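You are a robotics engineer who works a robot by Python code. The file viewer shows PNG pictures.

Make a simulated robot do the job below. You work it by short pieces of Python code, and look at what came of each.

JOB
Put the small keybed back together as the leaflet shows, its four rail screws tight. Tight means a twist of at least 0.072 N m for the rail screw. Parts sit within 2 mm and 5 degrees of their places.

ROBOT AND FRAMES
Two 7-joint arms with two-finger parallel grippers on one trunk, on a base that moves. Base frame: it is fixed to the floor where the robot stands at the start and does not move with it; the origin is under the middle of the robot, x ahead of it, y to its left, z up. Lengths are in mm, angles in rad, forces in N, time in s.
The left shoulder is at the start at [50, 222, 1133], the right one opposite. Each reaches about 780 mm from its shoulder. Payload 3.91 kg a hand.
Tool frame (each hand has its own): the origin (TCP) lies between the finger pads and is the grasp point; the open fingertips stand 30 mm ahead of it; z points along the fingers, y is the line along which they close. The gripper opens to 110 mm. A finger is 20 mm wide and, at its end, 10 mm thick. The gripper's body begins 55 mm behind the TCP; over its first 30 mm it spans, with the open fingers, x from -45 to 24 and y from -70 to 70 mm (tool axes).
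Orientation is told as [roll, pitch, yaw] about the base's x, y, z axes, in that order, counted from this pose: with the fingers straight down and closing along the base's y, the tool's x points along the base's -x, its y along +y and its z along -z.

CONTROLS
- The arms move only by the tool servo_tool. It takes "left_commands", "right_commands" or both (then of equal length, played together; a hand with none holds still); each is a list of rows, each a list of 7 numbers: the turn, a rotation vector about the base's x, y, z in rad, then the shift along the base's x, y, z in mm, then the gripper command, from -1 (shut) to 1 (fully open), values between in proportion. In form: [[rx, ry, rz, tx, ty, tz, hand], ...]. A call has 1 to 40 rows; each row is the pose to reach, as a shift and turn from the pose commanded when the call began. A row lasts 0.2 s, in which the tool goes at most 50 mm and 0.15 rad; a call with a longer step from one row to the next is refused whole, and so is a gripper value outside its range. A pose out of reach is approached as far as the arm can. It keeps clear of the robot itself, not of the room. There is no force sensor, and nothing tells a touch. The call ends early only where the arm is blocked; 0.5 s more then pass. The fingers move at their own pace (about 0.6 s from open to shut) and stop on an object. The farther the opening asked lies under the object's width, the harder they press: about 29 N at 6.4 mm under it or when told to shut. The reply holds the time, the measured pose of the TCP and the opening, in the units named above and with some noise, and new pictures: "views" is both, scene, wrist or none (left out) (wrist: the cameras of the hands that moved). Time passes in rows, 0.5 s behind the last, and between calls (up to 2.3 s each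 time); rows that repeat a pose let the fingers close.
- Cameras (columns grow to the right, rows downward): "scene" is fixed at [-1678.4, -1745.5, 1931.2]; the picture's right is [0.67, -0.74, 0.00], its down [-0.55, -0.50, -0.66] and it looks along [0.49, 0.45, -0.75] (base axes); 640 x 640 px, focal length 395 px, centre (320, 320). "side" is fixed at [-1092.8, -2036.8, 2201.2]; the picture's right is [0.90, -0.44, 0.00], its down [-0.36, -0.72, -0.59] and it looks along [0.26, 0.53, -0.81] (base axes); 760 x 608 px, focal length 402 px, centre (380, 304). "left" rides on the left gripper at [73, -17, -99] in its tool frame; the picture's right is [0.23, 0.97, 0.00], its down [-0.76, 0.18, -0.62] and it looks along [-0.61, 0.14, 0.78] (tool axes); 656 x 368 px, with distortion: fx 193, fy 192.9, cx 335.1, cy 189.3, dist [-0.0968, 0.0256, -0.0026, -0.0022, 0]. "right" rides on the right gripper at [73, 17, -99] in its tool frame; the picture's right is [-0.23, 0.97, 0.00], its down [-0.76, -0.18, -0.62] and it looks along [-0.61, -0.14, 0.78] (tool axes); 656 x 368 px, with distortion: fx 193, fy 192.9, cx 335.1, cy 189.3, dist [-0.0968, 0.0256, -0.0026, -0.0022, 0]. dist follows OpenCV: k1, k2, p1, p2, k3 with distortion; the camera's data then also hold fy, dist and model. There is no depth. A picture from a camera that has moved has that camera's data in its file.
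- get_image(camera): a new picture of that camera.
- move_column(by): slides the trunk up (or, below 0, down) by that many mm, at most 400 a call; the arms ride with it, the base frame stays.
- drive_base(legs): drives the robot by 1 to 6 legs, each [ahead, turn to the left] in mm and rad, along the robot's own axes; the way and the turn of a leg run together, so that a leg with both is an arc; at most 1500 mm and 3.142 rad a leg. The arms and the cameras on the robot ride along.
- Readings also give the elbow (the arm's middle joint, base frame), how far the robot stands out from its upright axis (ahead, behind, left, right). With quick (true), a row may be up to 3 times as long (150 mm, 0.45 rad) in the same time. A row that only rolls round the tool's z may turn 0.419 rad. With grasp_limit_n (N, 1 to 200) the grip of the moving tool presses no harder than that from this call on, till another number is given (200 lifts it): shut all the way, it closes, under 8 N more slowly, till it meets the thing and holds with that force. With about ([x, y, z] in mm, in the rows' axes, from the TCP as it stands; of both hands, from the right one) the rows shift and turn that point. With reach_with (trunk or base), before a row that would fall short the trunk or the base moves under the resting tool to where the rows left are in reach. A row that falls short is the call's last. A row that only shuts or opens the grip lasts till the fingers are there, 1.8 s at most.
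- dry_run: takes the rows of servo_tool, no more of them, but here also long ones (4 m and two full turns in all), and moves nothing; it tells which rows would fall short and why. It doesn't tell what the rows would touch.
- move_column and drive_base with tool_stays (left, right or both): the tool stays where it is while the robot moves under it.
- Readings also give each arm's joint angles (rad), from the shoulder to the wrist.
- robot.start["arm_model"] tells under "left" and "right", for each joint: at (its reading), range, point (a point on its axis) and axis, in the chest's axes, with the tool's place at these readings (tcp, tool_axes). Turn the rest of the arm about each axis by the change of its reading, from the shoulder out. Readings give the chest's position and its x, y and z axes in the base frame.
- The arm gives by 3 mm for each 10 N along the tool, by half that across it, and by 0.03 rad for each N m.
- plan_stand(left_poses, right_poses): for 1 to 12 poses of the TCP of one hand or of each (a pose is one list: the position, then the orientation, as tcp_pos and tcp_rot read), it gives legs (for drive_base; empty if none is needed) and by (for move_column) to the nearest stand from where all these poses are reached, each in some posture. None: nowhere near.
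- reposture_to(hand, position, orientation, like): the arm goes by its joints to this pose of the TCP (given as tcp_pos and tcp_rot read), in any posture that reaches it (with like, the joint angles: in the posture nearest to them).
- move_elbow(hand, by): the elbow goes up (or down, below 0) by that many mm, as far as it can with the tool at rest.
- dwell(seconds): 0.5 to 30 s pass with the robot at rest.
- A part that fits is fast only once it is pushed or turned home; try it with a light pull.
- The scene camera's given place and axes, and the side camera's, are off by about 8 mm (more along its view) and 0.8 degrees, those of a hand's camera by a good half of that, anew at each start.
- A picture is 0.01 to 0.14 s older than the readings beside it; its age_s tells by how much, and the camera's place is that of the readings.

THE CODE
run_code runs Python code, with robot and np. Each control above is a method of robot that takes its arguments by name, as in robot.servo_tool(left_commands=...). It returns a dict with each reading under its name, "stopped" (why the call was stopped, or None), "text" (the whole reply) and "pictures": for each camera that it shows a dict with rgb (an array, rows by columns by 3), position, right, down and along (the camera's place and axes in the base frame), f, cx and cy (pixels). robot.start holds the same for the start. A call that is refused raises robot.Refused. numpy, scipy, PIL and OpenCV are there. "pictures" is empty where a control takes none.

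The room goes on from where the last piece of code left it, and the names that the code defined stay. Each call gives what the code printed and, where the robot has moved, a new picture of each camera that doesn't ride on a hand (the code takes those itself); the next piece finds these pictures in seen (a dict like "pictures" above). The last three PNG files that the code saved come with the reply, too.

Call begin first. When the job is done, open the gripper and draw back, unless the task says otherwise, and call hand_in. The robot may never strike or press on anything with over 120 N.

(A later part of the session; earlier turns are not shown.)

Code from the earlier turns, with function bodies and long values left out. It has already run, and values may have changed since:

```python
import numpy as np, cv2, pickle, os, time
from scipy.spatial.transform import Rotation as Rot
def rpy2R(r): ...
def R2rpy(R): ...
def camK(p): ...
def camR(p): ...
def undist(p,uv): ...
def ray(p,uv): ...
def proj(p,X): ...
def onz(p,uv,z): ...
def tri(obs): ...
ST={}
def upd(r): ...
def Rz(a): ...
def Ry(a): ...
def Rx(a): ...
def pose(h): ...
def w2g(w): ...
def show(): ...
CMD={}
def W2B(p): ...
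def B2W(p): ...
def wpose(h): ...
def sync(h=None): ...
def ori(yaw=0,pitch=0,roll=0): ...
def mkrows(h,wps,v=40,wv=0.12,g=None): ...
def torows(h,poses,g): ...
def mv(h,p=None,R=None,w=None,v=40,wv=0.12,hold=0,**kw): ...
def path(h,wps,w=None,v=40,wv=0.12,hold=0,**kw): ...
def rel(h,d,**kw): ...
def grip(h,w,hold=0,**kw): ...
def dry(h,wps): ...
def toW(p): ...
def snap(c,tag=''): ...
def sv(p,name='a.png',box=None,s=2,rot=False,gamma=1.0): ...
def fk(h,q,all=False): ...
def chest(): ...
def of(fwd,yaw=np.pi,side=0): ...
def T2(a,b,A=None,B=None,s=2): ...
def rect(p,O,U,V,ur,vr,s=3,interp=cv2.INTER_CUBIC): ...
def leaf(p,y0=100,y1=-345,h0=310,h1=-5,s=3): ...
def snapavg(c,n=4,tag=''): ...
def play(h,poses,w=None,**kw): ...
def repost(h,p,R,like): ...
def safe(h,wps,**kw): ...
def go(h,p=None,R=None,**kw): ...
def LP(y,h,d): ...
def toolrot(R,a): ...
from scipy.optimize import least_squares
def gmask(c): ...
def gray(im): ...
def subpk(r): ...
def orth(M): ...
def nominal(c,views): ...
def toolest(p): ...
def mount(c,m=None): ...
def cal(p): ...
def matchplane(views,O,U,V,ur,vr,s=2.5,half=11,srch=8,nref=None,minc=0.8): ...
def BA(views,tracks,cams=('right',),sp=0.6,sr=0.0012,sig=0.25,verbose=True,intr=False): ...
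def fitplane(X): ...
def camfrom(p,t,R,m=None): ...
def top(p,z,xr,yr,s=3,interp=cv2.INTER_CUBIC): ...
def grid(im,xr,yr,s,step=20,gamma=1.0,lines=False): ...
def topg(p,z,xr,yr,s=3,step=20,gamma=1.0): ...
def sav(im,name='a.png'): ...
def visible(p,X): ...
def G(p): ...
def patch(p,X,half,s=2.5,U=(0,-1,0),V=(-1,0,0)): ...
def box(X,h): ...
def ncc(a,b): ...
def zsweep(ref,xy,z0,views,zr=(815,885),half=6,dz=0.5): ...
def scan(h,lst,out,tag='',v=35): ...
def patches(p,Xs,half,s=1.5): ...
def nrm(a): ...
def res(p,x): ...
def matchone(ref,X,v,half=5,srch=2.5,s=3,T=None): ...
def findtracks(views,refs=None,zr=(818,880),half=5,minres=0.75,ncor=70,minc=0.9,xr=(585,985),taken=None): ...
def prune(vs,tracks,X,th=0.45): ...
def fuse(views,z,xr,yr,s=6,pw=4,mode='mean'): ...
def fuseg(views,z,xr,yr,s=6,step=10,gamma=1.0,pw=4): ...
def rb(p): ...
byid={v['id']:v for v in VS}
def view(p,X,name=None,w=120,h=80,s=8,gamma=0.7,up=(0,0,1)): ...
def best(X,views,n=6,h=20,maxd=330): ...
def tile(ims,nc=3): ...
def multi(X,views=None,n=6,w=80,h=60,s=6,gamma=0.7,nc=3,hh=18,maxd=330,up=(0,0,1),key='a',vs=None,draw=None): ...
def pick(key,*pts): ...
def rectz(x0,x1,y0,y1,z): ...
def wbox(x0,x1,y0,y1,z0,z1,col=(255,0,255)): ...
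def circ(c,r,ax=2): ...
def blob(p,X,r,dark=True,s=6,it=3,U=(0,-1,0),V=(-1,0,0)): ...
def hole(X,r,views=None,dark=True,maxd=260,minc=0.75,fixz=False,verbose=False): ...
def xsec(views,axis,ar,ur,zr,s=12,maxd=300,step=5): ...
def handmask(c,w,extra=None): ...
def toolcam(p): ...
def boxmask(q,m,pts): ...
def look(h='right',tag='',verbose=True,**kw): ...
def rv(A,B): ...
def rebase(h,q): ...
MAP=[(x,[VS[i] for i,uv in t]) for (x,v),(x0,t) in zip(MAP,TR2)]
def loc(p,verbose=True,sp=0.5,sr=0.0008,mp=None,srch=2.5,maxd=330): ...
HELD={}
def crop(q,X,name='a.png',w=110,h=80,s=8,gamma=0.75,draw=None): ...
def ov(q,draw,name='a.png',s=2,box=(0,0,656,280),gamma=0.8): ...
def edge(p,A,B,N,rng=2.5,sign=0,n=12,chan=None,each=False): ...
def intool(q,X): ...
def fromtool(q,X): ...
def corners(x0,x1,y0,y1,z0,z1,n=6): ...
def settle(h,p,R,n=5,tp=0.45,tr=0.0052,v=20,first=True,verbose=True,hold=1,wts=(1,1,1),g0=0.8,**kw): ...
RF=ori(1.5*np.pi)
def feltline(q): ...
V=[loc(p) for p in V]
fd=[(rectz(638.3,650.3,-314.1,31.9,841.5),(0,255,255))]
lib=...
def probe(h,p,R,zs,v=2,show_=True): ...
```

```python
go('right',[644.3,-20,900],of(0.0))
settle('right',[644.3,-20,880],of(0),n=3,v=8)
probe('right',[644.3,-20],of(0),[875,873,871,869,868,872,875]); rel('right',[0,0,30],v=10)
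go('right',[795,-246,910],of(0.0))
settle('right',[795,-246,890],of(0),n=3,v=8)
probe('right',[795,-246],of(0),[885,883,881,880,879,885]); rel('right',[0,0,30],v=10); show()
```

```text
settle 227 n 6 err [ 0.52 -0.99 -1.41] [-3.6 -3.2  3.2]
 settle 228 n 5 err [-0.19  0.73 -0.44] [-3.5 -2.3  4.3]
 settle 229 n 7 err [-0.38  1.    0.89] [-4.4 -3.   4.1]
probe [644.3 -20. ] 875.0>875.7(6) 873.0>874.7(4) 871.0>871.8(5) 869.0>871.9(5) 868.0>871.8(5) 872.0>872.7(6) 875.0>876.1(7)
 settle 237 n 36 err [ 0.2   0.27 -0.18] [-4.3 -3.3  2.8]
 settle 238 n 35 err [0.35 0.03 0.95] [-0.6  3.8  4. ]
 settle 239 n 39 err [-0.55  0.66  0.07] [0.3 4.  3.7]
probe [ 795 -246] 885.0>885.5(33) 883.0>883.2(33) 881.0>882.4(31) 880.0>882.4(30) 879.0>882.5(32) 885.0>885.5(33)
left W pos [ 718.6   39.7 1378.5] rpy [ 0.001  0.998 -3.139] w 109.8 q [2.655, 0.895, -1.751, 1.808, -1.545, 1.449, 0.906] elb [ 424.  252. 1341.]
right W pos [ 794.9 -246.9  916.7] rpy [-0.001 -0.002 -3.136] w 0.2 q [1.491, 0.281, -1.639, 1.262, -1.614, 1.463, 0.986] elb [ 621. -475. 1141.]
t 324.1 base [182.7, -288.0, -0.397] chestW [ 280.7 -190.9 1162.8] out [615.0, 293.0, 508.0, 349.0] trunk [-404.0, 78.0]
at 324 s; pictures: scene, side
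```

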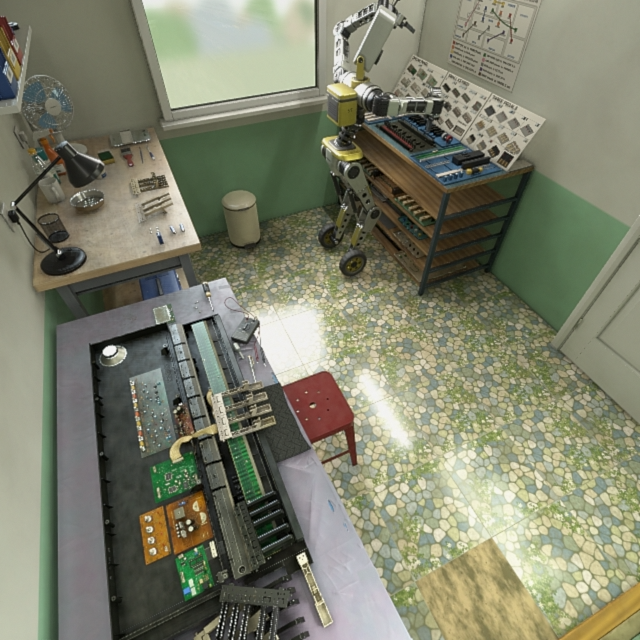

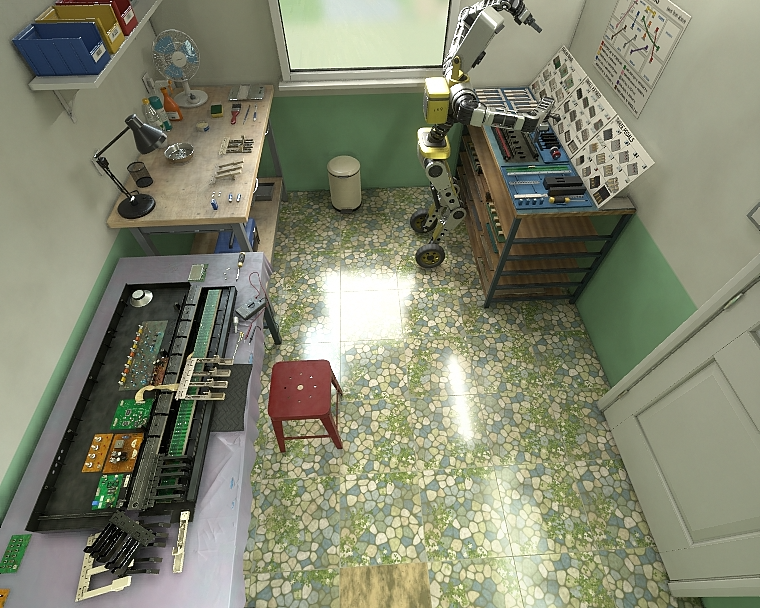

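```python
safe('right',[([795,-330,960],ori(1.5*np.pi)),([795,-424.45,950],ori(2*np.pi-1e-4))],w=42,v=25,wv=0.13)
RB=ori(0)
q=settle('right',[795,-424.45,880],RB,v=12)
q=settle('right',[795,-424.45,866],RB,v=5,g0=0.6)
show(); ov(q,[(rectz(600.3,949.5,-442.6,-406.3,834.1),(0,255,255))],s=4,box=(200,0,480,250));
```

```text
settle 246 n 29 err [0.8  0.84 1.06] [-5.9  3.7  3.5]
 settle 247 n 31 err [-0.13 -0.79  0.05] [-0.5 -9.3  3. ]
 settle 248 n 25 err [ 0.78  0.87 -0.23] [-5.3  3.6  3.4]
 settle 249 n 26 err [ 0.26 -0.03 -0.08] [-5.2  1.7  3.3]
 settle 250 n 15 err [-0.31 -0.28  0.23] [-4.9  3.6  4.6]
left W pos [ 718.6   39.7 1378.6] rpy [ 0.001  0.998 -3.139] w 109.8 q [2.653, 0.897, -1.751, 1.813, -1.546, 1.447, 0.909] elb [ 424.  252. 1341.]
right W pos [ 795.  -425.4  866.4] rpy [-0.004  0.004  0.005] w 42.3 q [1.396, 0.703, -1.655, 1.382, -1.67, 1.358, -2.445] elb [ 564. -589. 1121.]
t 333.7 base [182.7, -288.0, -0.397] chestW [ 279.6 -191.8 1163.4] out [562.0, 293.0, 509.0, 464.0] trunk [-404.0, 78.0]
at 334 s; pictures: scene, side, a.png
```

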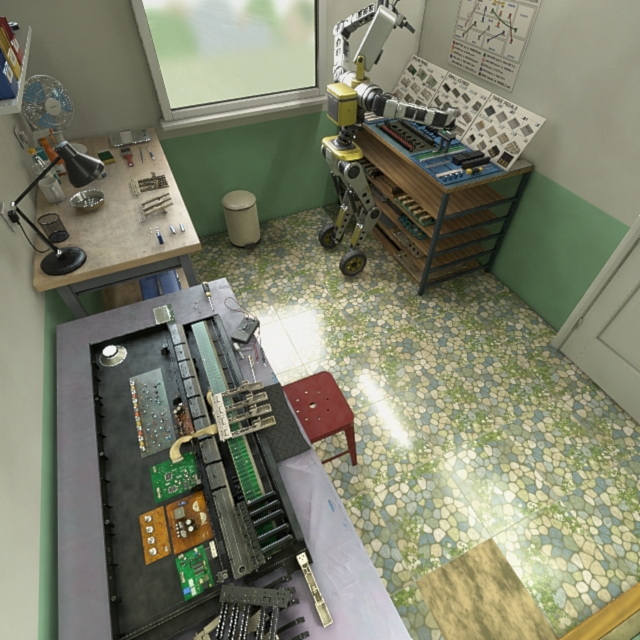

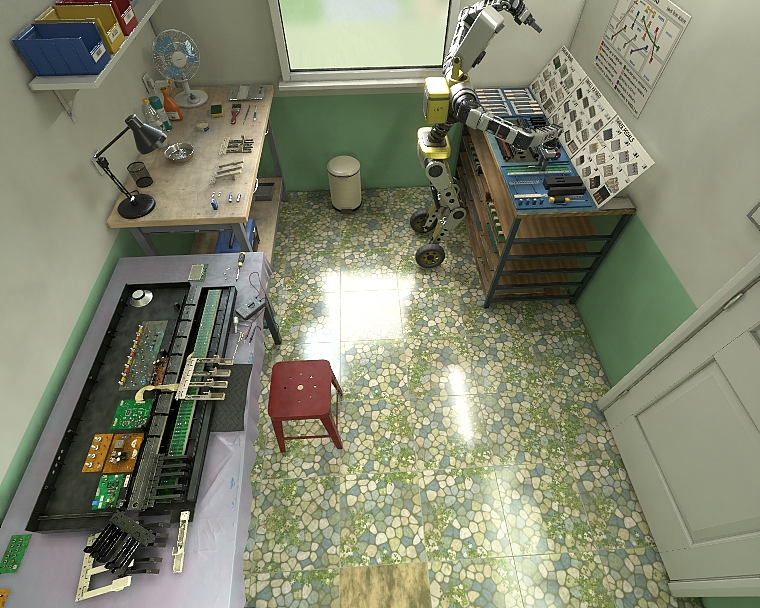

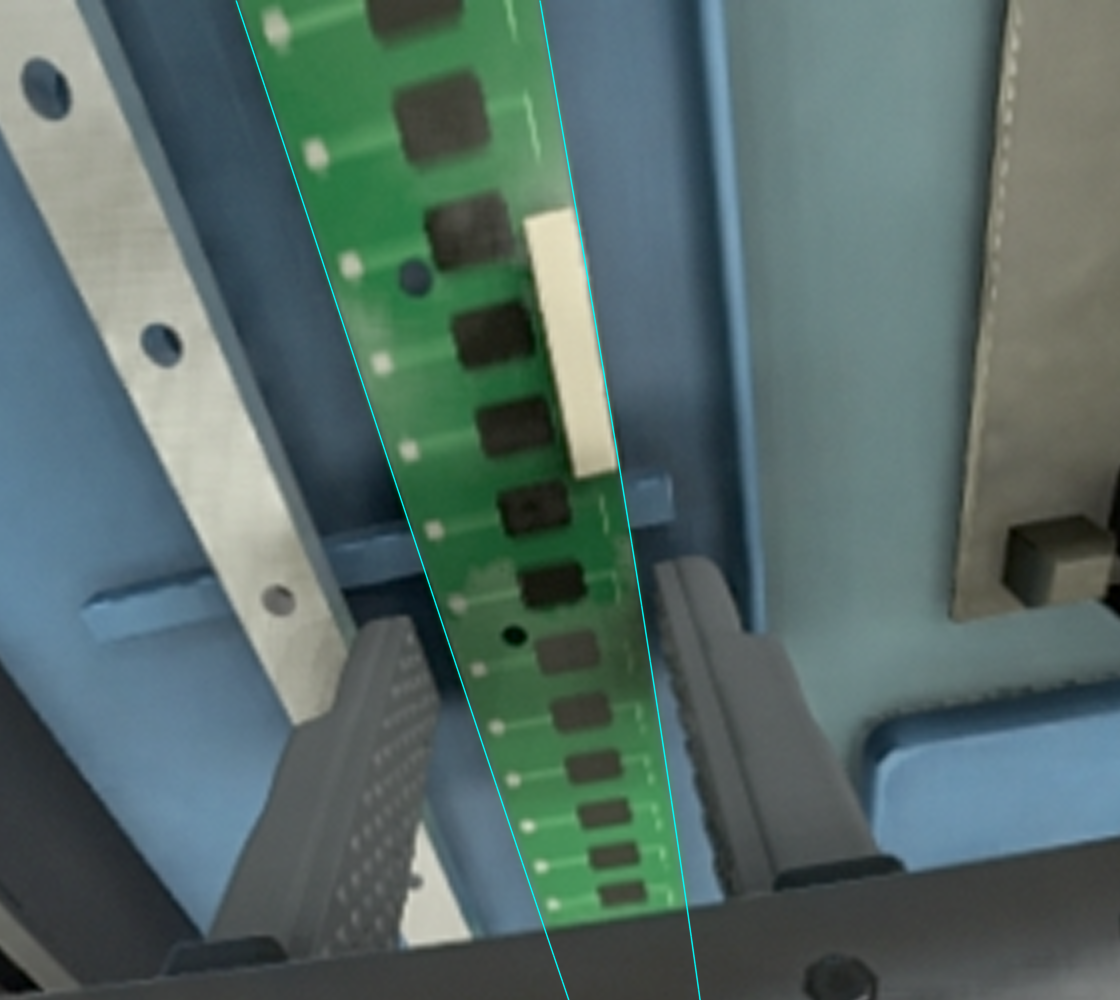

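```python
lib=r'''
def loc(p,verbose=True,sp=0.5,sr=0.0008,mp=None,srch=2.5,maxd=330,init=None,minc=0.87):
    q=cal(p) if init is None else camfrom(p,*init)
    q['mask']=handmask(p['cam'],p['w']); t0,R0_=q['tool']; G(q); mp=MAP if mp is None else mp
    if init is None and HELD.get(p['cam']) is not None:
        for pts in HELD[p['cam']]: boxmask(toolcam(q),q['mask'],pts)
    cand=[]
    for X,refs in mp:
        d=X-q['position']; n=np.linalg.norm(d)
        if n>maxd or not visible(q,box(X,6.5)) or res(q,X)<0.5: continue
        E=np.array([X-r['position'] for r in refs]); ne=np.linalg.norm(E,axis=1); cs=E@d/n/ne
        k=int(np.argmin(np.arccos(cs.clip(-1,1))+0.5*np.abs(np.log(ne/n))))
        if cs[k]>0.68: cand.append((X,refs[k],patch(refs[k],X,5,3)))
    for it in range(2):
        Xs=[];uv=[]
        for X,ref,T in cand:
            m=matchone(ref,X,q,5,srch if it==0 else 1.4,3,T)
            if m and m[1]>minc: Xs.append(X);uv.append(m[0])
        if len(Xs)<3:
            if verbose: print('loc',p['id'],'only',len(Xs),'tool',q['tool'][0].round(2),'-cmd',(q['tool'][0]-p['cmd'][0]).round(2))
            q['nloc']=0; return q
        Xs=np.array(Xs);uv=np.array(uv)
        def mk(x): return camfrom(q,t0+x[3:],Rot.from_rotvec(x[:3]).as_matrix()@R0_)
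        x=np.zeros(6);w=np.ones(len(Xs))
        for sc in(1.0,0.5,0.3,0.22,0.22):
            f=lambda x: np.r_[((proj(mk(x),Xs)-uv)*w[:,None]/0.2).ravel(),x[:3]/sr,x[3:]/sp]
            r=least_squares(f,x,x_scale=[1e-3]*3+[1]*3,method='lm'); x=r.x; e=np.linalg.norm(proj(mk(x),Xs)-uv,axis=1); w=1/(1+(e/sc)**2)
        q=mk(x)
    sd=np.sqrt(np.diag(np.linalg.inv(r.jac.T@r.jac)))
    q['nloc']=int((e<0.35).sum()); q['sdloc']=sd
    if verbose and init is None: print('loc',p['id'],'n',q['nloc'],'/',len(e),'d',x[3:].round(2),'sd',sd[3:].round(2),'tool',q['tool'][0].round(2),'-cmd',(q['tool'][0]-p['cmd'][0]).round(2),(1000*Rot.from_matrix(q['tool'][1]@p['cmd'][1].T).as_rotvec()).round(1))
    elif verbose: print('obj',p['id'],'n',q['nloc'],'/',len(e),'d',x[3:].round(2),(x[:3]*1000).round(1),'sd',sd[3:].round(2),(sd[:3]*1000).round(1))
    return q
def takeout(x0,x1,y0,y1,z0,z1=999):
    global MAP
    ins=lambda X:x0<X[0]<x1 and y0<X[1]<y1 and z0<X[2]<z1
    o=[m for m in MAP if ins(m[0])]; MAP=[m for m in MAP if not ins(m[0])]; return o
def xf(src,dst,yaw):
    """rigid map taking the point src to dst, turned by yaw"""
    A=Rz(yaw); return A,np.asarray(dst,float)-A@np.asarray(src,float)
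def ap(T,X): return np.asarray(X,float)@T[0].T+T[1]
def aptool(T,tool): return ap(T,tool[0]),T[0]@tool[1]
def movemap(mp,T):
    cache={};out=[]
    for X,refs in mp:
        rr=[]
        for r in refs:
            if id(r) not in cache:
                G(r); q=dict(r); q['position']=ap(T,r['position'])
                for k in('right','down','along'): q[k]=T[0]@r[k]
                cache[id(r)]=q
            rr.append(cache[id(r)])
        out.append((ap(T,X),rr))
    return out
'''
open('lib22.py','w').write(lib); exec(lib)
q0=settle('right',[795,-424.45,859.5],RB,v=3,g0=0.6,n=3,tp=0.6)
BOARD=takeout(595,955,-445,-404,833)
print(len(BOARD),grip('right',0,hold=2,grasp_limit_n=20)); q1=look()
o1=loc(q1,init=q0['tool'],mp=BOARD,sp=1,sr=0.005)
HELD['right']=[corners(-70,95,-19,19,18,28)]
rel('right',[0,0,15],v=4,hold=1); q2=look(); print(ST['right_width'])
o2=loc(q2,init=o1['tool'],mp=BOARD,sp=1,sr=0.005); print(o2['tool'][0],rv(o2['tool'][1],RB)*1000)
ov(o2,[(rectz(600.3,949.5,-442.6,-406.3,834.1),(0,255,255))],s=3,box=(200,0,480,250));
```

```text
settle 251 n 11 err [-0.89  0.32  0.59] [-4.2  3.2  4.3]
 settle 252 n 13 err [ 0.13 -0.27  0.26] [-4.9  3.6  3.1]
81 35.1
loc 253 n 5 / 10 d [-0.21 -0.3   0.3 ] sd [0.09 0.11 0.13] tool [ 795.25 -424.8   859.65] -cmd [ 0.25 -0.35  0.15] [-0.5 -0.3  2. ]
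obj 253 n 10 / 21 d [ 0.03  0.86 -0.2 ] [-0.2 -4.3 -0.5] sd [0.11 0.16 0.25] [4.9 3.7 1.8]
loc 254 n 5 / 11 d [-0.17  0.32  0.04] sd [0.08 0.12 0.18] tool [ 794.07 -424.39  874.73] -cmd [-0.93  0.06  0.23] [-0.2 -0.1  3.2]
35.1
obj 254 n 11 / 19 d [-0.01 -0.03 -0.33] [-0.5 -2.3  0.4] sd [0.11 0.16 0.23] [4.8 4.  1.9]
[ 795.147 -423.884  859.229] [-5.593 -2.957  2.94 ]
at 338 s; pictures: scene, side, a.png
```

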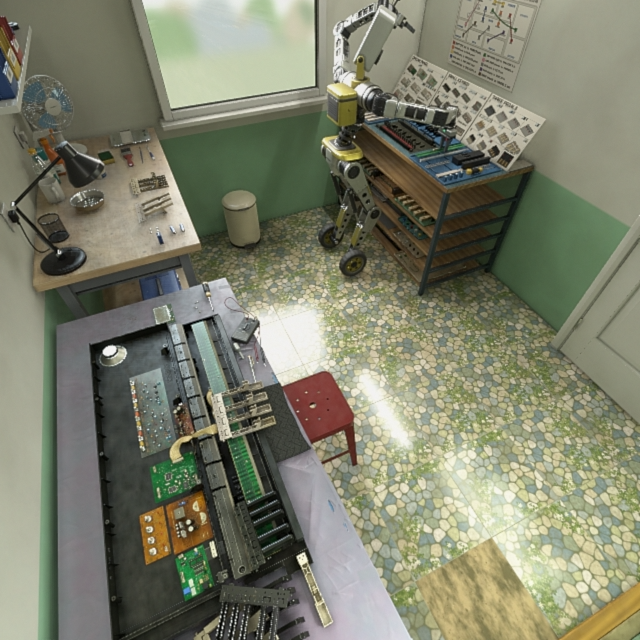

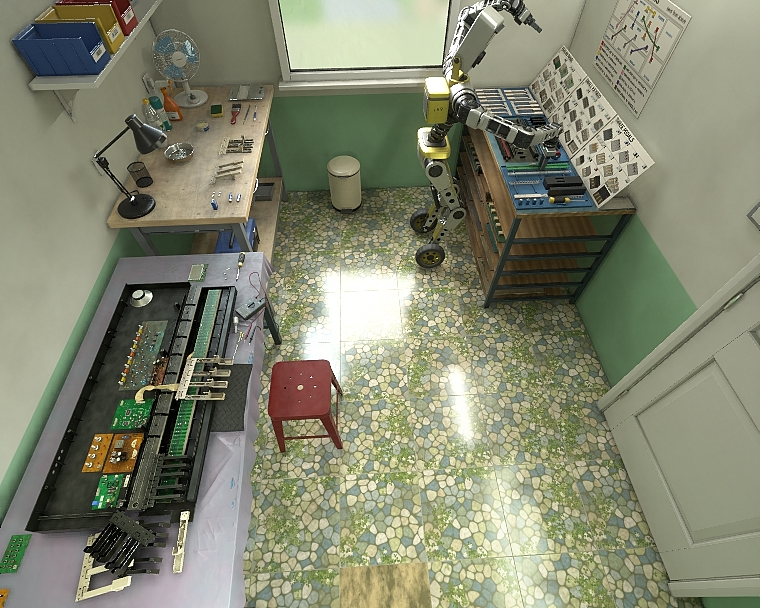

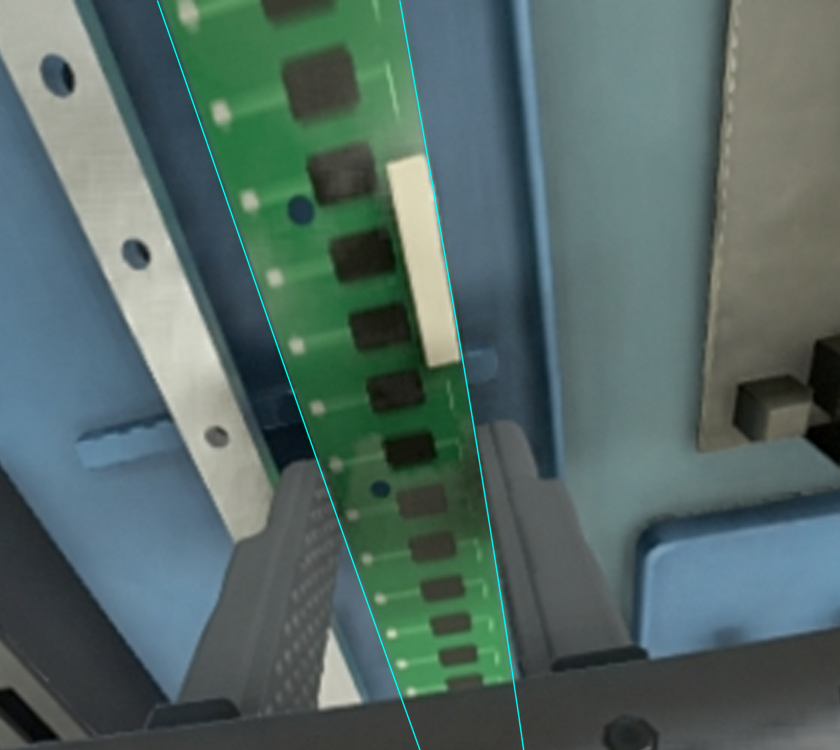

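```python
lib=r'''
def heldhole(q,Xt,r,dark=True):
    uv,rr,e,X=blob(toolcam(q),Xt,r,dark,U=(0,1,0),V=(1,0,0)); return X,round(rr,2),round(e,2)
def fit2(A,B,N):
    """pose (t,R) of the tool that takes tool points A[0],A[1] to B[0],B[1] with the tool vector N going up"""
    def fr(P,n):
        u=np.asarray(P[1],float)-P[0];u/=np.linalg.norm(u); w=np.asarray(n,float)-u*(u@n); w/=np.linalg.norm(w); return np.c_[u,np.cross(w,u),w]
    R=fr(B,np.array([0,0,1.]))@fr(A,np.asarray(N,float)).T
    return np.mean(B,0)-R@np.mean(A,0),R
'''
open('lib23.py','w').write(lib); exec(lib)
Ht=intool(q1,[[794.46,-430.35,834.1],[734.47,-430.26,834.15]]); Nt=q1['tool'][1].T@[0,0,1.]
print(Ht,intool(o2,[[794.46,-430.35,834.1],[734.47,-430.26,834.15]]))
def upd_holes(q,Ht,r):
    hs=[heldhole(q,h,r) for h in Ht]; print(hs); return np.array([h[0] for h in hs])
Ht=upd_holes(q2,Ht,2.25)
PINS=np.array([[718.9,y,841.1] for y in(5.8,-99.2,-159.2,-264.2)])
tB,RBp=fit2(Ht,PINS[[2,1]],Nt); print(tB,rv(RBp,ori(1.5*np.pi))*1000)
safe('right',[([795,-424.4,950],None),([760,-300,950],ori(1.75*np.pi)),([tB[0],tB[1],950],RBp)],v=25,wv=0.1)
q=settle('right',tB+[0,0,30],RBp,v=10)
Ht2=upd_holes(q,Ht,2.25)
q=settle('right',tB+[0,0,13],RBp,v=5,g0=0.6); print(fromtool(q,Ht2))
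ov(q,[([p+[0,0,8]],(255,0,255)) for p in PINS],s=4,box=(220,0,520,220));
```

```text
[[ 0.807 -5.538 25.548]
 [60.797 -5.328 25.481]] [[ 0.78  -6.323 25.163]
 [60.769 -6.057 24.934]]
[(array([ 0.86 , -6.33 , 25.548]), np.float64(2.37), 0.04), (array([60.856, -6.064, 25.481]), np.float64(2.47), 0.05)]
[ 725.246 -160.002  866.646] [-1.129  0.472  4.437]
 settle 255 n 7 err [-0.71 -0.4  -1.53] [-3.   4.1  9.3]
 settle 256 n 6 err [ 0.2  -0.51  0.09] [-4.6  4.3  0.4]
 settle 257 n 6 err [0.12 0.07 0.04] [ 0.3 -7.6 -0.3]
 settle 258 n 5 err [ 0.59  0.19 -0.13] [-4.7  4.9  0.2]
 settle 259 n 8 err [-0.18 -0.58  0.45] [-1.6 -2.4  0.4]
[(array([ 0.752, -6.588, 25.548]), np.float64(2.52), 0.1), (array([60.832, -6.112, 25.481]), np.float64(2.45), 0.05)]
 settle 260 n 4 err [-0.44 -0.27 -0.32] [-1.  -0.8 -0.6]
[[ 718.225 -159.598  853.778]
 [ 718.469  -99.517  853.72 ]]
at 348 s; pictures: scene, side, a.png
```

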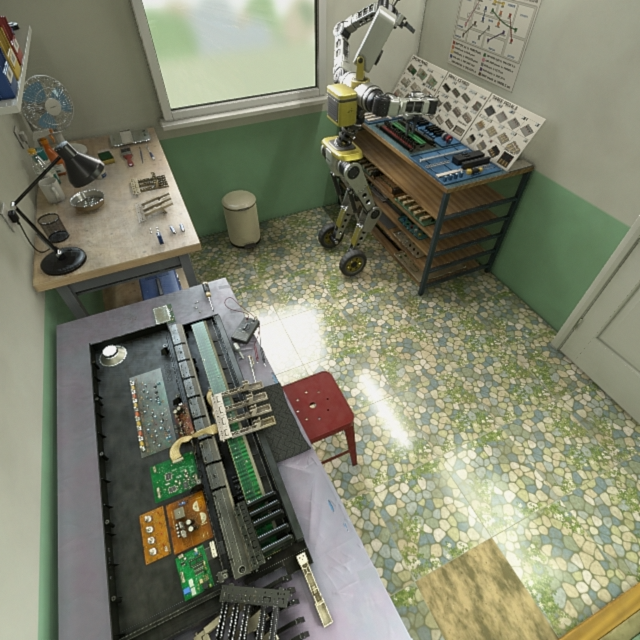

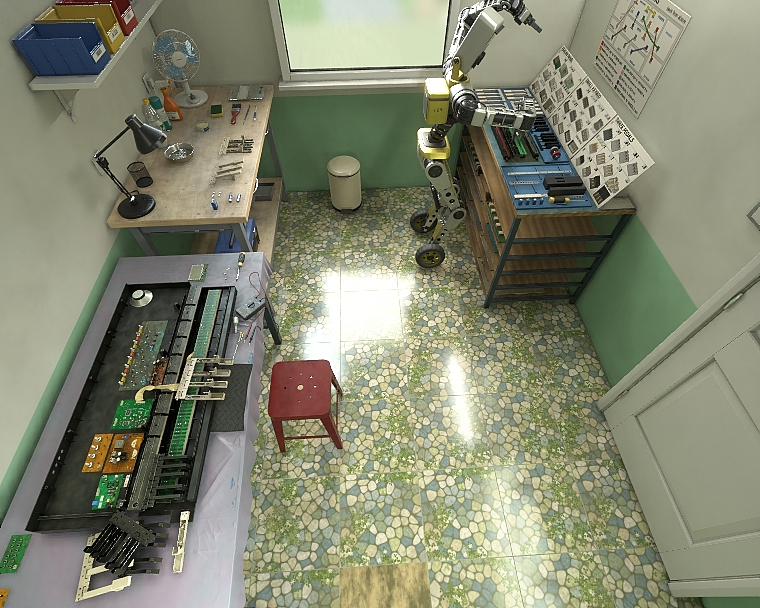

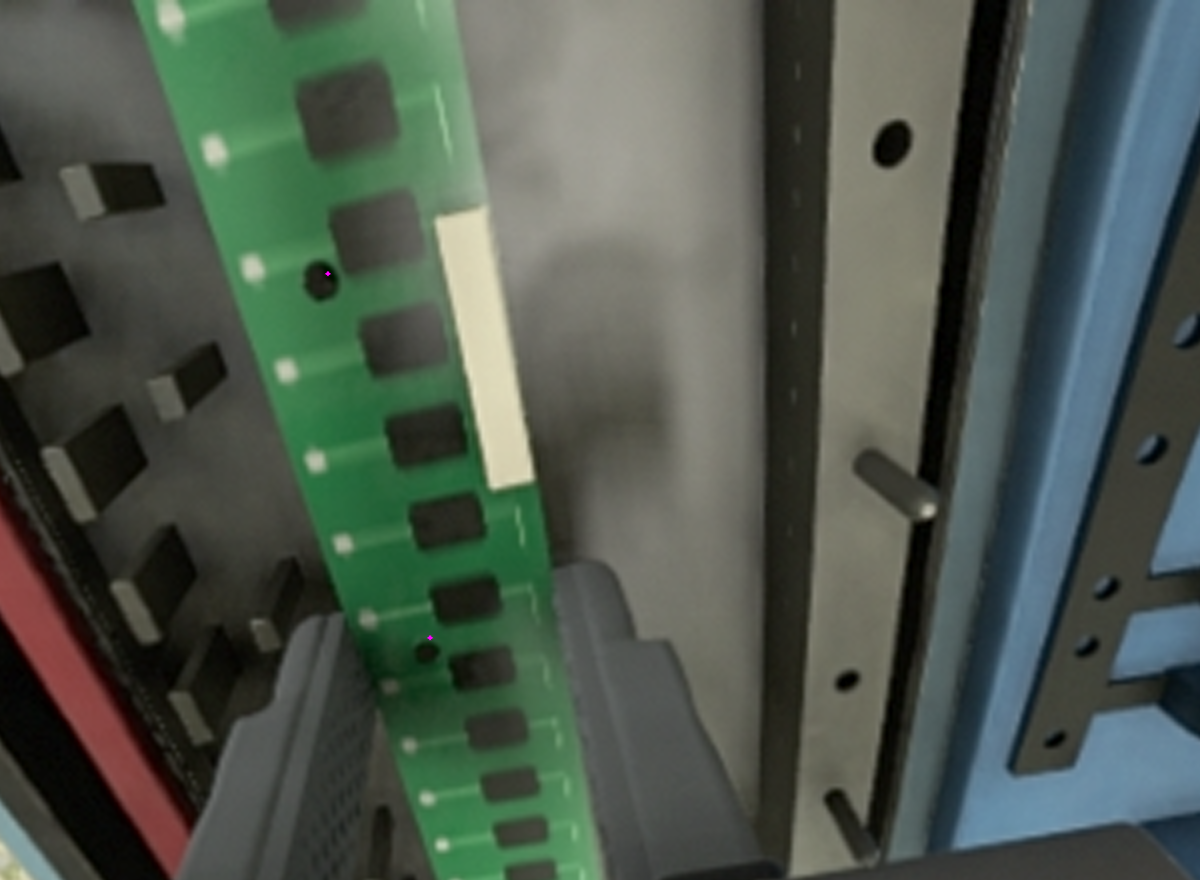

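```python
CMD['right']=(CMD['right'][0]+[-0.35,-0.25,0],CMD['right'][1])
for dz in(10,8,6,3,1,-1):
    mv('right',tB+[0,0,dz],RBp,v=2,hold=1); q=look(verbose=False); print(dz,(q['tool'][0]-tB).round(2),q['nloc'],(rv(q['tool'][1],RBp)*1000).round(1),ST['right_width'])
    if q['tool'][0][2]-tB[2]-dz>2.5: break
ov(q,[([p+[0,0,8]],(255,0,255)) for p in PINS],s=4,box=(220,0,520,220));
```

```text
10 [-0.79 -0.75 10.25] 5 [-1.5 -1.4 -0.3] 35.1
8 [ 0.11 -1.19  8.91] 2 [-2.2 -2.2  0.1] 35.1
6 [ 0.56 -0.22  6.49] 6 [-1.9 -1.3 -0.2] 35.1
3 [-0.27 -0.49  3.5 ] 4 [-2.7 -2.8  0.1] 35.1
1 [-0.19 -0.5   1.5 ] 6 [-1.2 -2.4 -0.5] 35.1
-1 [-0.15 -0.21  0.88] 5 [ 1.3 -2.3 -0.4] 35.1
at 352 s; pictures: scene, side, a.png
```

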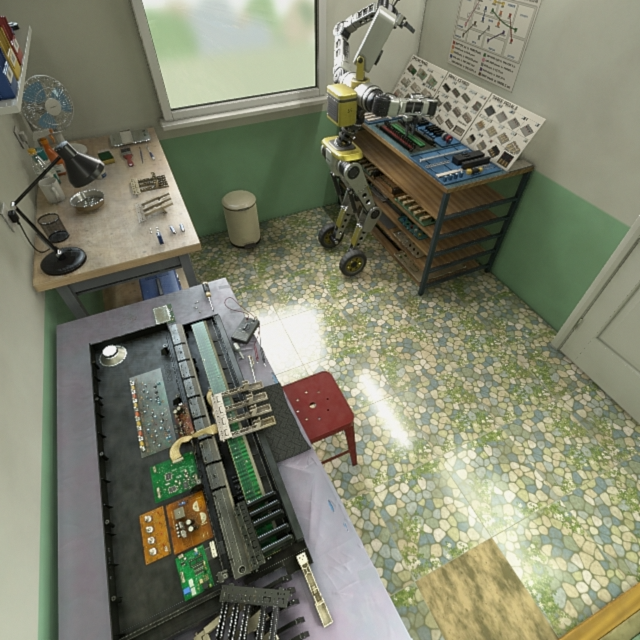

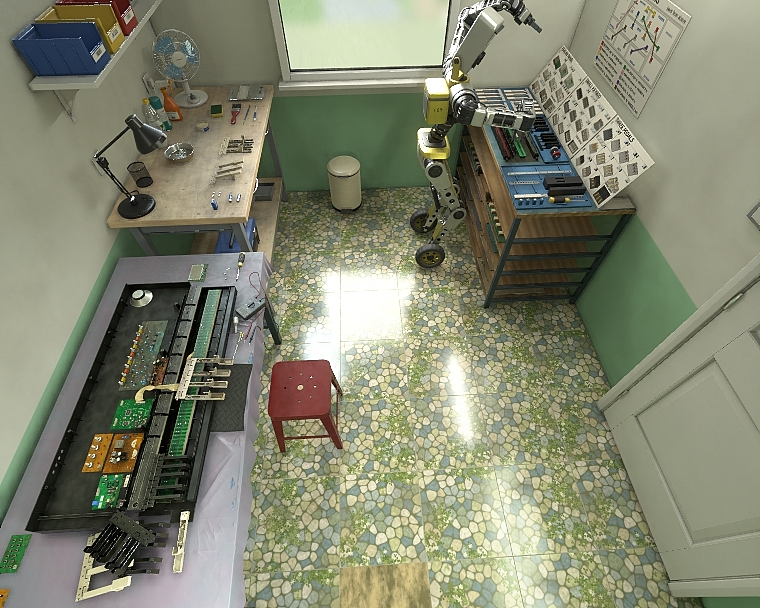

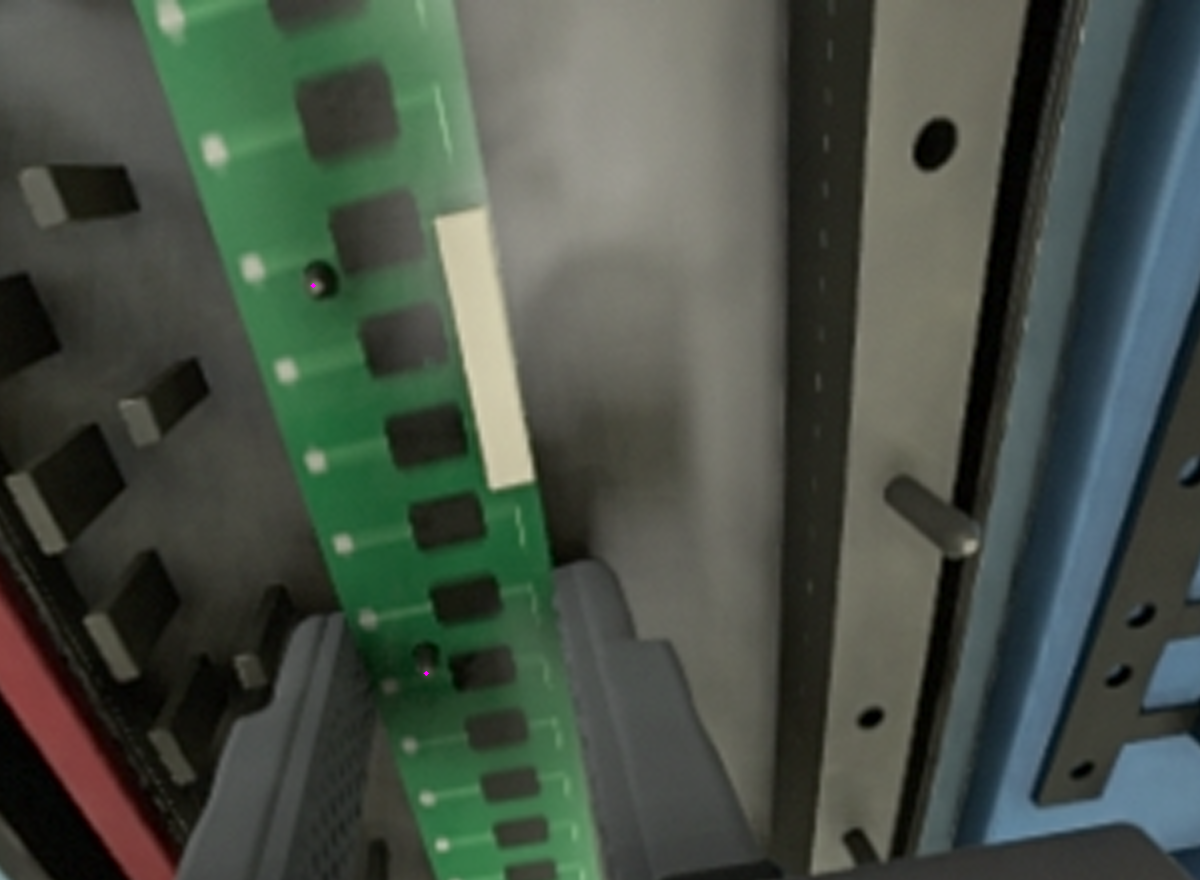

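```python
for dz in(-2.5,0):
    mv('right',tB+[0,0,dz],RBp,v=2,hold=1); q=look(verbose=False); print(dz,(q['tool'][0]-tB).round(2),q['nloc'])
print(grip('right',40,hold=2)); HELD['right']=None
rel('right',[0,0,50],v=8); grip('right',110)
takeout(705,745,-320,36,800,845)
V=[]
scan('right',[([700,-10,920],Rz(0.3)@of(0.35)),([780,-40,925],Rz(0.2)@of(0.25)),([720,-110,915],of(0.1)),([780,-160,920],of(0.1)),([720,-200,915],of(0.1)),([770,-280,920],of(0.1)),([690,-290,920],of(0.3))],V,'board')
V=[loc(p) for p in V]
for q in V: byid[q['id']]=q
def addmap(V,xr,yr,zr,verbose=True,**kw):
    global MAP
    tk=[X for X,r in MAP]; T=findtracks(V,zr=zr,xr=xr,taken=tk,**kw); new=[]
    for X,tr in T:
        Y,e=tri([(V[i],uv) for i,uv in tr])
        if np.abs(e).max()<0.35 and xr[0]<Y[0]<xr[1] and yr[0]<Y[1]<yr[1]: new.append((Y,[V[i] for i,uv in tr]))
    MAP=MAP+new
    if verbose: print('added',len(new))
    return np.array([X for X,r in new])
Xn=addmap(V,(600,830),(-340,110),(820,870),ncor=120)
k=(Xn[:,0]>708)&(Xn[:,0]<742)
for y0 in range(30,-320,-50):
    kk=k&(Xn[:,1]<y0)&(Xn[:,1]>y0-50); print(y0,kk.sum(),np.median(Xn[kk,2]).round(2) if kk.any() else None)
sav(fuseg(V,841.2,(690,760),(-330,45),4,10,0.8),'a.png')
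```

```text
-2.5 [-0.1  -0.2   0.89] 5
0 [-0.1   0.05  0.94] 5
40.1
loc 269 n 28 / 37 d [ 0.25 -0.34 -0.09] sd [0.08 0.11 0.07] tool [699.97 -10.73 919.67] -cmd [-0.03 -0.73 -0.33] [ 1.3 -0.8 -4.3]
loc 270 n 31 / 44 d [ 1.06 -0.28  0.05] sd [0.11 0.13 0.13] tool [780.17 -41.44 924.68] -cmd [ 0.17 -1.44 -0.32] [-1.6  3.9 -1. ]
loc 271 n 12 / 23 d [ 0.7   0.24 -0.28] sd [0.12 0.1  0.13] tool [ 718.47 -110.72  915.17] -cmd [-1.53 -0.72  0.17] [-1.4  3.7 -6.1]
loc 272 n 9 / 14 d [ 0.38 -0.29 -0.09] sd [0.12 0.15 0.24] tool [ 779.3  -160.59  920.77] -cmd [-0.7  -0.59  0.77] [-0.6  3.9 -5.6]
loc 273 n 10 / 12 d [ 0.08 -0.8   0.39] sd [0.1  0.11 0.14] tool [ 721.29 -200.98  916.17] -cmd [ 1.29 -0.98  1.17] [-1.6  3.4 -5.7]
loc 274 n 7 / 16 d [-0.42  0.02 -0.39] sd [0.13 0.19 0.16] tool [ 770.88 -280.74  919.3 ] -cmd [ 0.88 -0.74 -0.7 ] [ 0.3  4.9 -5.6]
loc 275 n 7 / 14 d [ 0.26  0.01 -0.01] sd [0.12 0.18 0.13] tool [ 690.68 -290.55  920.22] -cmd [ 0.68 -0.55  0.22] [ 3.4  1.4 -6. ]
added 54
30 2 841.84
-20 6 842.1
-70 5 842.21
-120 9 842.02
-170 13 841.97
-220 10 842.14
-270 9 842.51
at 366 s; pictures: scene, side, a.png
```

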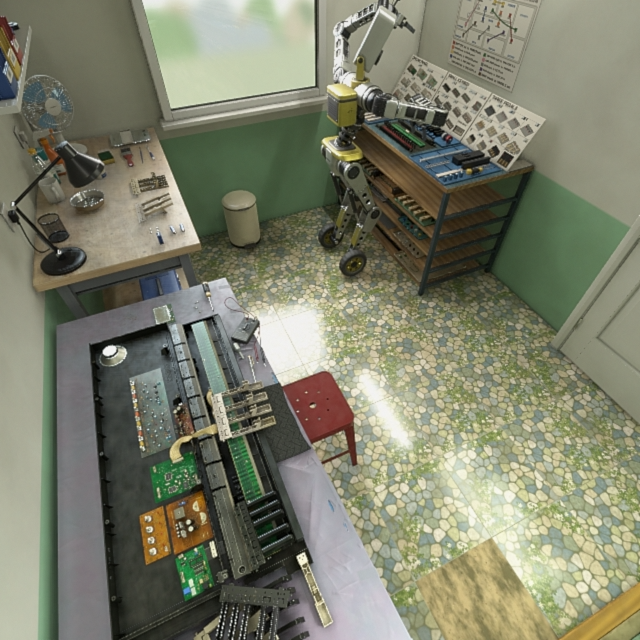

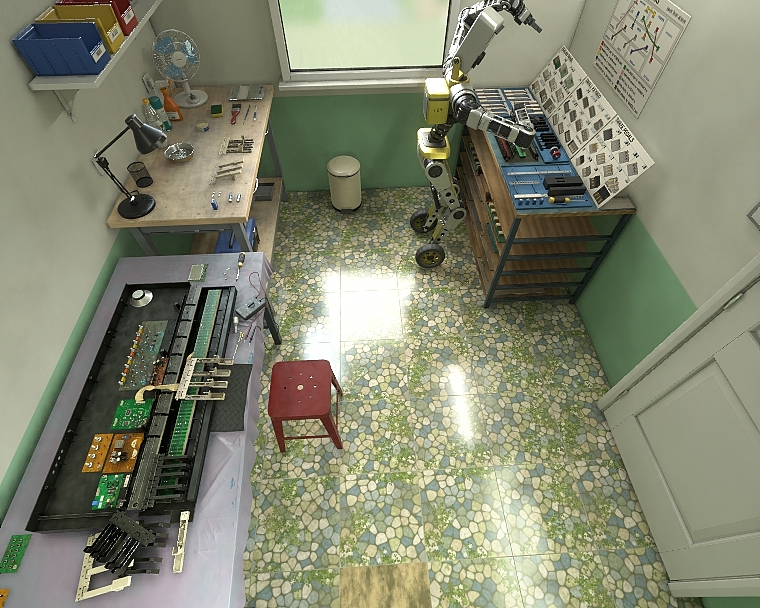

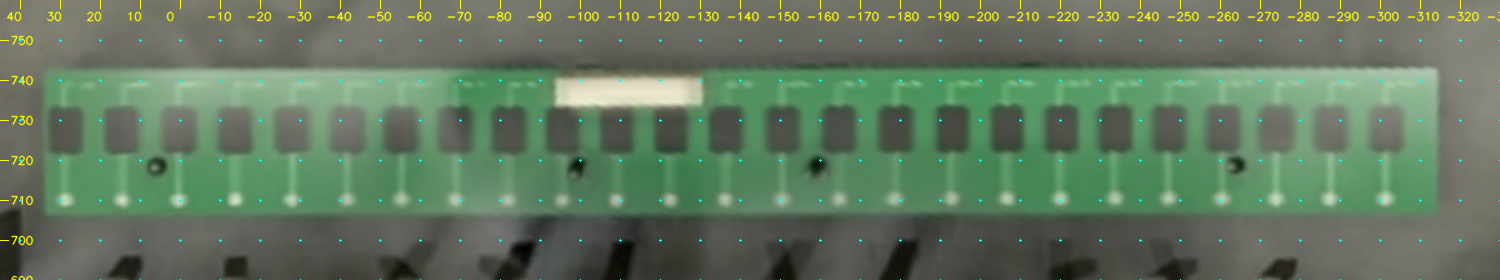

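```python
V=[]
go('right',[690,-450,940],of(0.2))
scan('right',[([690,-520,900],of(0.0)),([640,-560,900],of(0.1)),([600,-520,905],of(0.3)),([680,-600,905],of(0.0)),([740,-560,910],of(0.1)),([670,-480,905],Rz(-1.0)@of(0.45)),([800,-640,925],of(0.3)),([850,-650,915],of(0.35)),([905,-640,925],of(0.55)),([860,-700,920],Rz(0.5)@of(0.55)),([780,-700,925],Rz(0.0)@of(0.5))],V,'strip')
V=[loc(p) for p in V]; SVW=V
for q in V: byid[q['id']]=q
show()
print(hole([723.7,-548.7,835.1],2.2,V),hole([618.5,-548.7,835.1],2.2,V))
multi([740,-544,836],V,w=50,h=40,s=9,key='a',hh=12); multi([800,-660,830],V,w=70,h=55,s=7,key='b',hh=12)
```

```text
loc 276 n 8 / 11 d [-0.21 -0.01  0.05] sd [0.08 0.1  0.14] tool [ 690.99 -518.93  900.08] -cmd [0.99 1.07 0.08] [-3.  -2.1 -0.8]
loc 277 n 3 / 4 d [ 0.61 -0.11 -0.32] sd [0.12 0.18 0.33] tool [ 639.52 -558.4   901.48] -cmd [-0.48  1.6   1.48] [-4.2  1.5  1.1]
loc 278 n 4 / 4 d [1.02 0.96 0.65] sd [0.16 0.23 0.37] tool [ 599.87 -519.    905.38] -cmd [-0.13  1.    0.38] [-8.  -1.9 -1.9]
loc 279 n 3 / 3 d [-0.06  0.9  -0.16] sd [0.11 0.13 0.27] tool [ 680.31 -598.14  906.43] -cmd [0.31 1.86 1.43] [-3.3 -1.5 -1.7]
loc 280 n 6 / 9 d [-0.09  0.55 -0.27] sd [0.11 0.13 0.19] tool [ 739.83 -559.63  908.94] -cmd [-0.17  0.37 -1.06] [-1.9  4.6 -0.5]
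loc 281 n 9 / 10 d [ 0.82 -0.59  0.46] sd [0.12 0.11 0.19] tool [ 669.48 -479.35  906.56] -cmd [-0.52  0.65  1.56] [ 3.6 -3.1 -6.2]
loc 282 n 3 / 6 d [ 0.57  0.32 -0.09] sd [0.2  0.22 0.35] tool [ 798.79 -640.63  926.76] -cmd [-1.21 -0.63  1.76] [-0.2 -1.3 -2.8]
loc 283 only 1 tool [ 849.41 -651.5   916.59] -cmd [-0.59 -1.5   1.59]
loc 284 only 1 tool [ 904.67 -640.74  925.48] -cmd [-0.33 -0.74  0.48]
loc 285 only 2 tool [ 858.76 -700.63  919.05] -cmd [-1.24 -0.63 -0.95]
loc 286 n 3 / 3 d [ 0.65 -0.18 -0.11] sd [0.21 0.27 0.36] tool [ 779.27 -701.25  925.56] -cmd [-0.73 -1.25  0.56] [-5.8 -2.1 -5.3]
left W pos [ 718.9   38.8 1379.2] rpy [ 0.001  0.998 -3.139] w 109.8 q [2.66, 0.883, -1.745, 1.782, -1.536, 1.457, 0.892] elb [ 425.  247. 1332.]
right W pos [ 779.4 -701.   925.7] rpy [0.006 0.502 3.14 ] w 110.0 q [1.33, 1.391, -1.494, 1.468, -1.656, 0.908, 0.11] elb [ 402. -701. 1140.]
t 381.4 base [182.7, -288.0, -0.397] chestW [ 279.9 -192.9 1156.2] out [531.0, 293.0, 506.0, 581.0] trunk [-399.0, 83.0]
(array([ 723.75, -548.78,  834.85]), 2.48, 6, 0.2) (array([ 618.85, -548.79,  835.23]), 2.5, 3, 0.3)
at 381 s; pictures: scene, side, a.png, b.png
```

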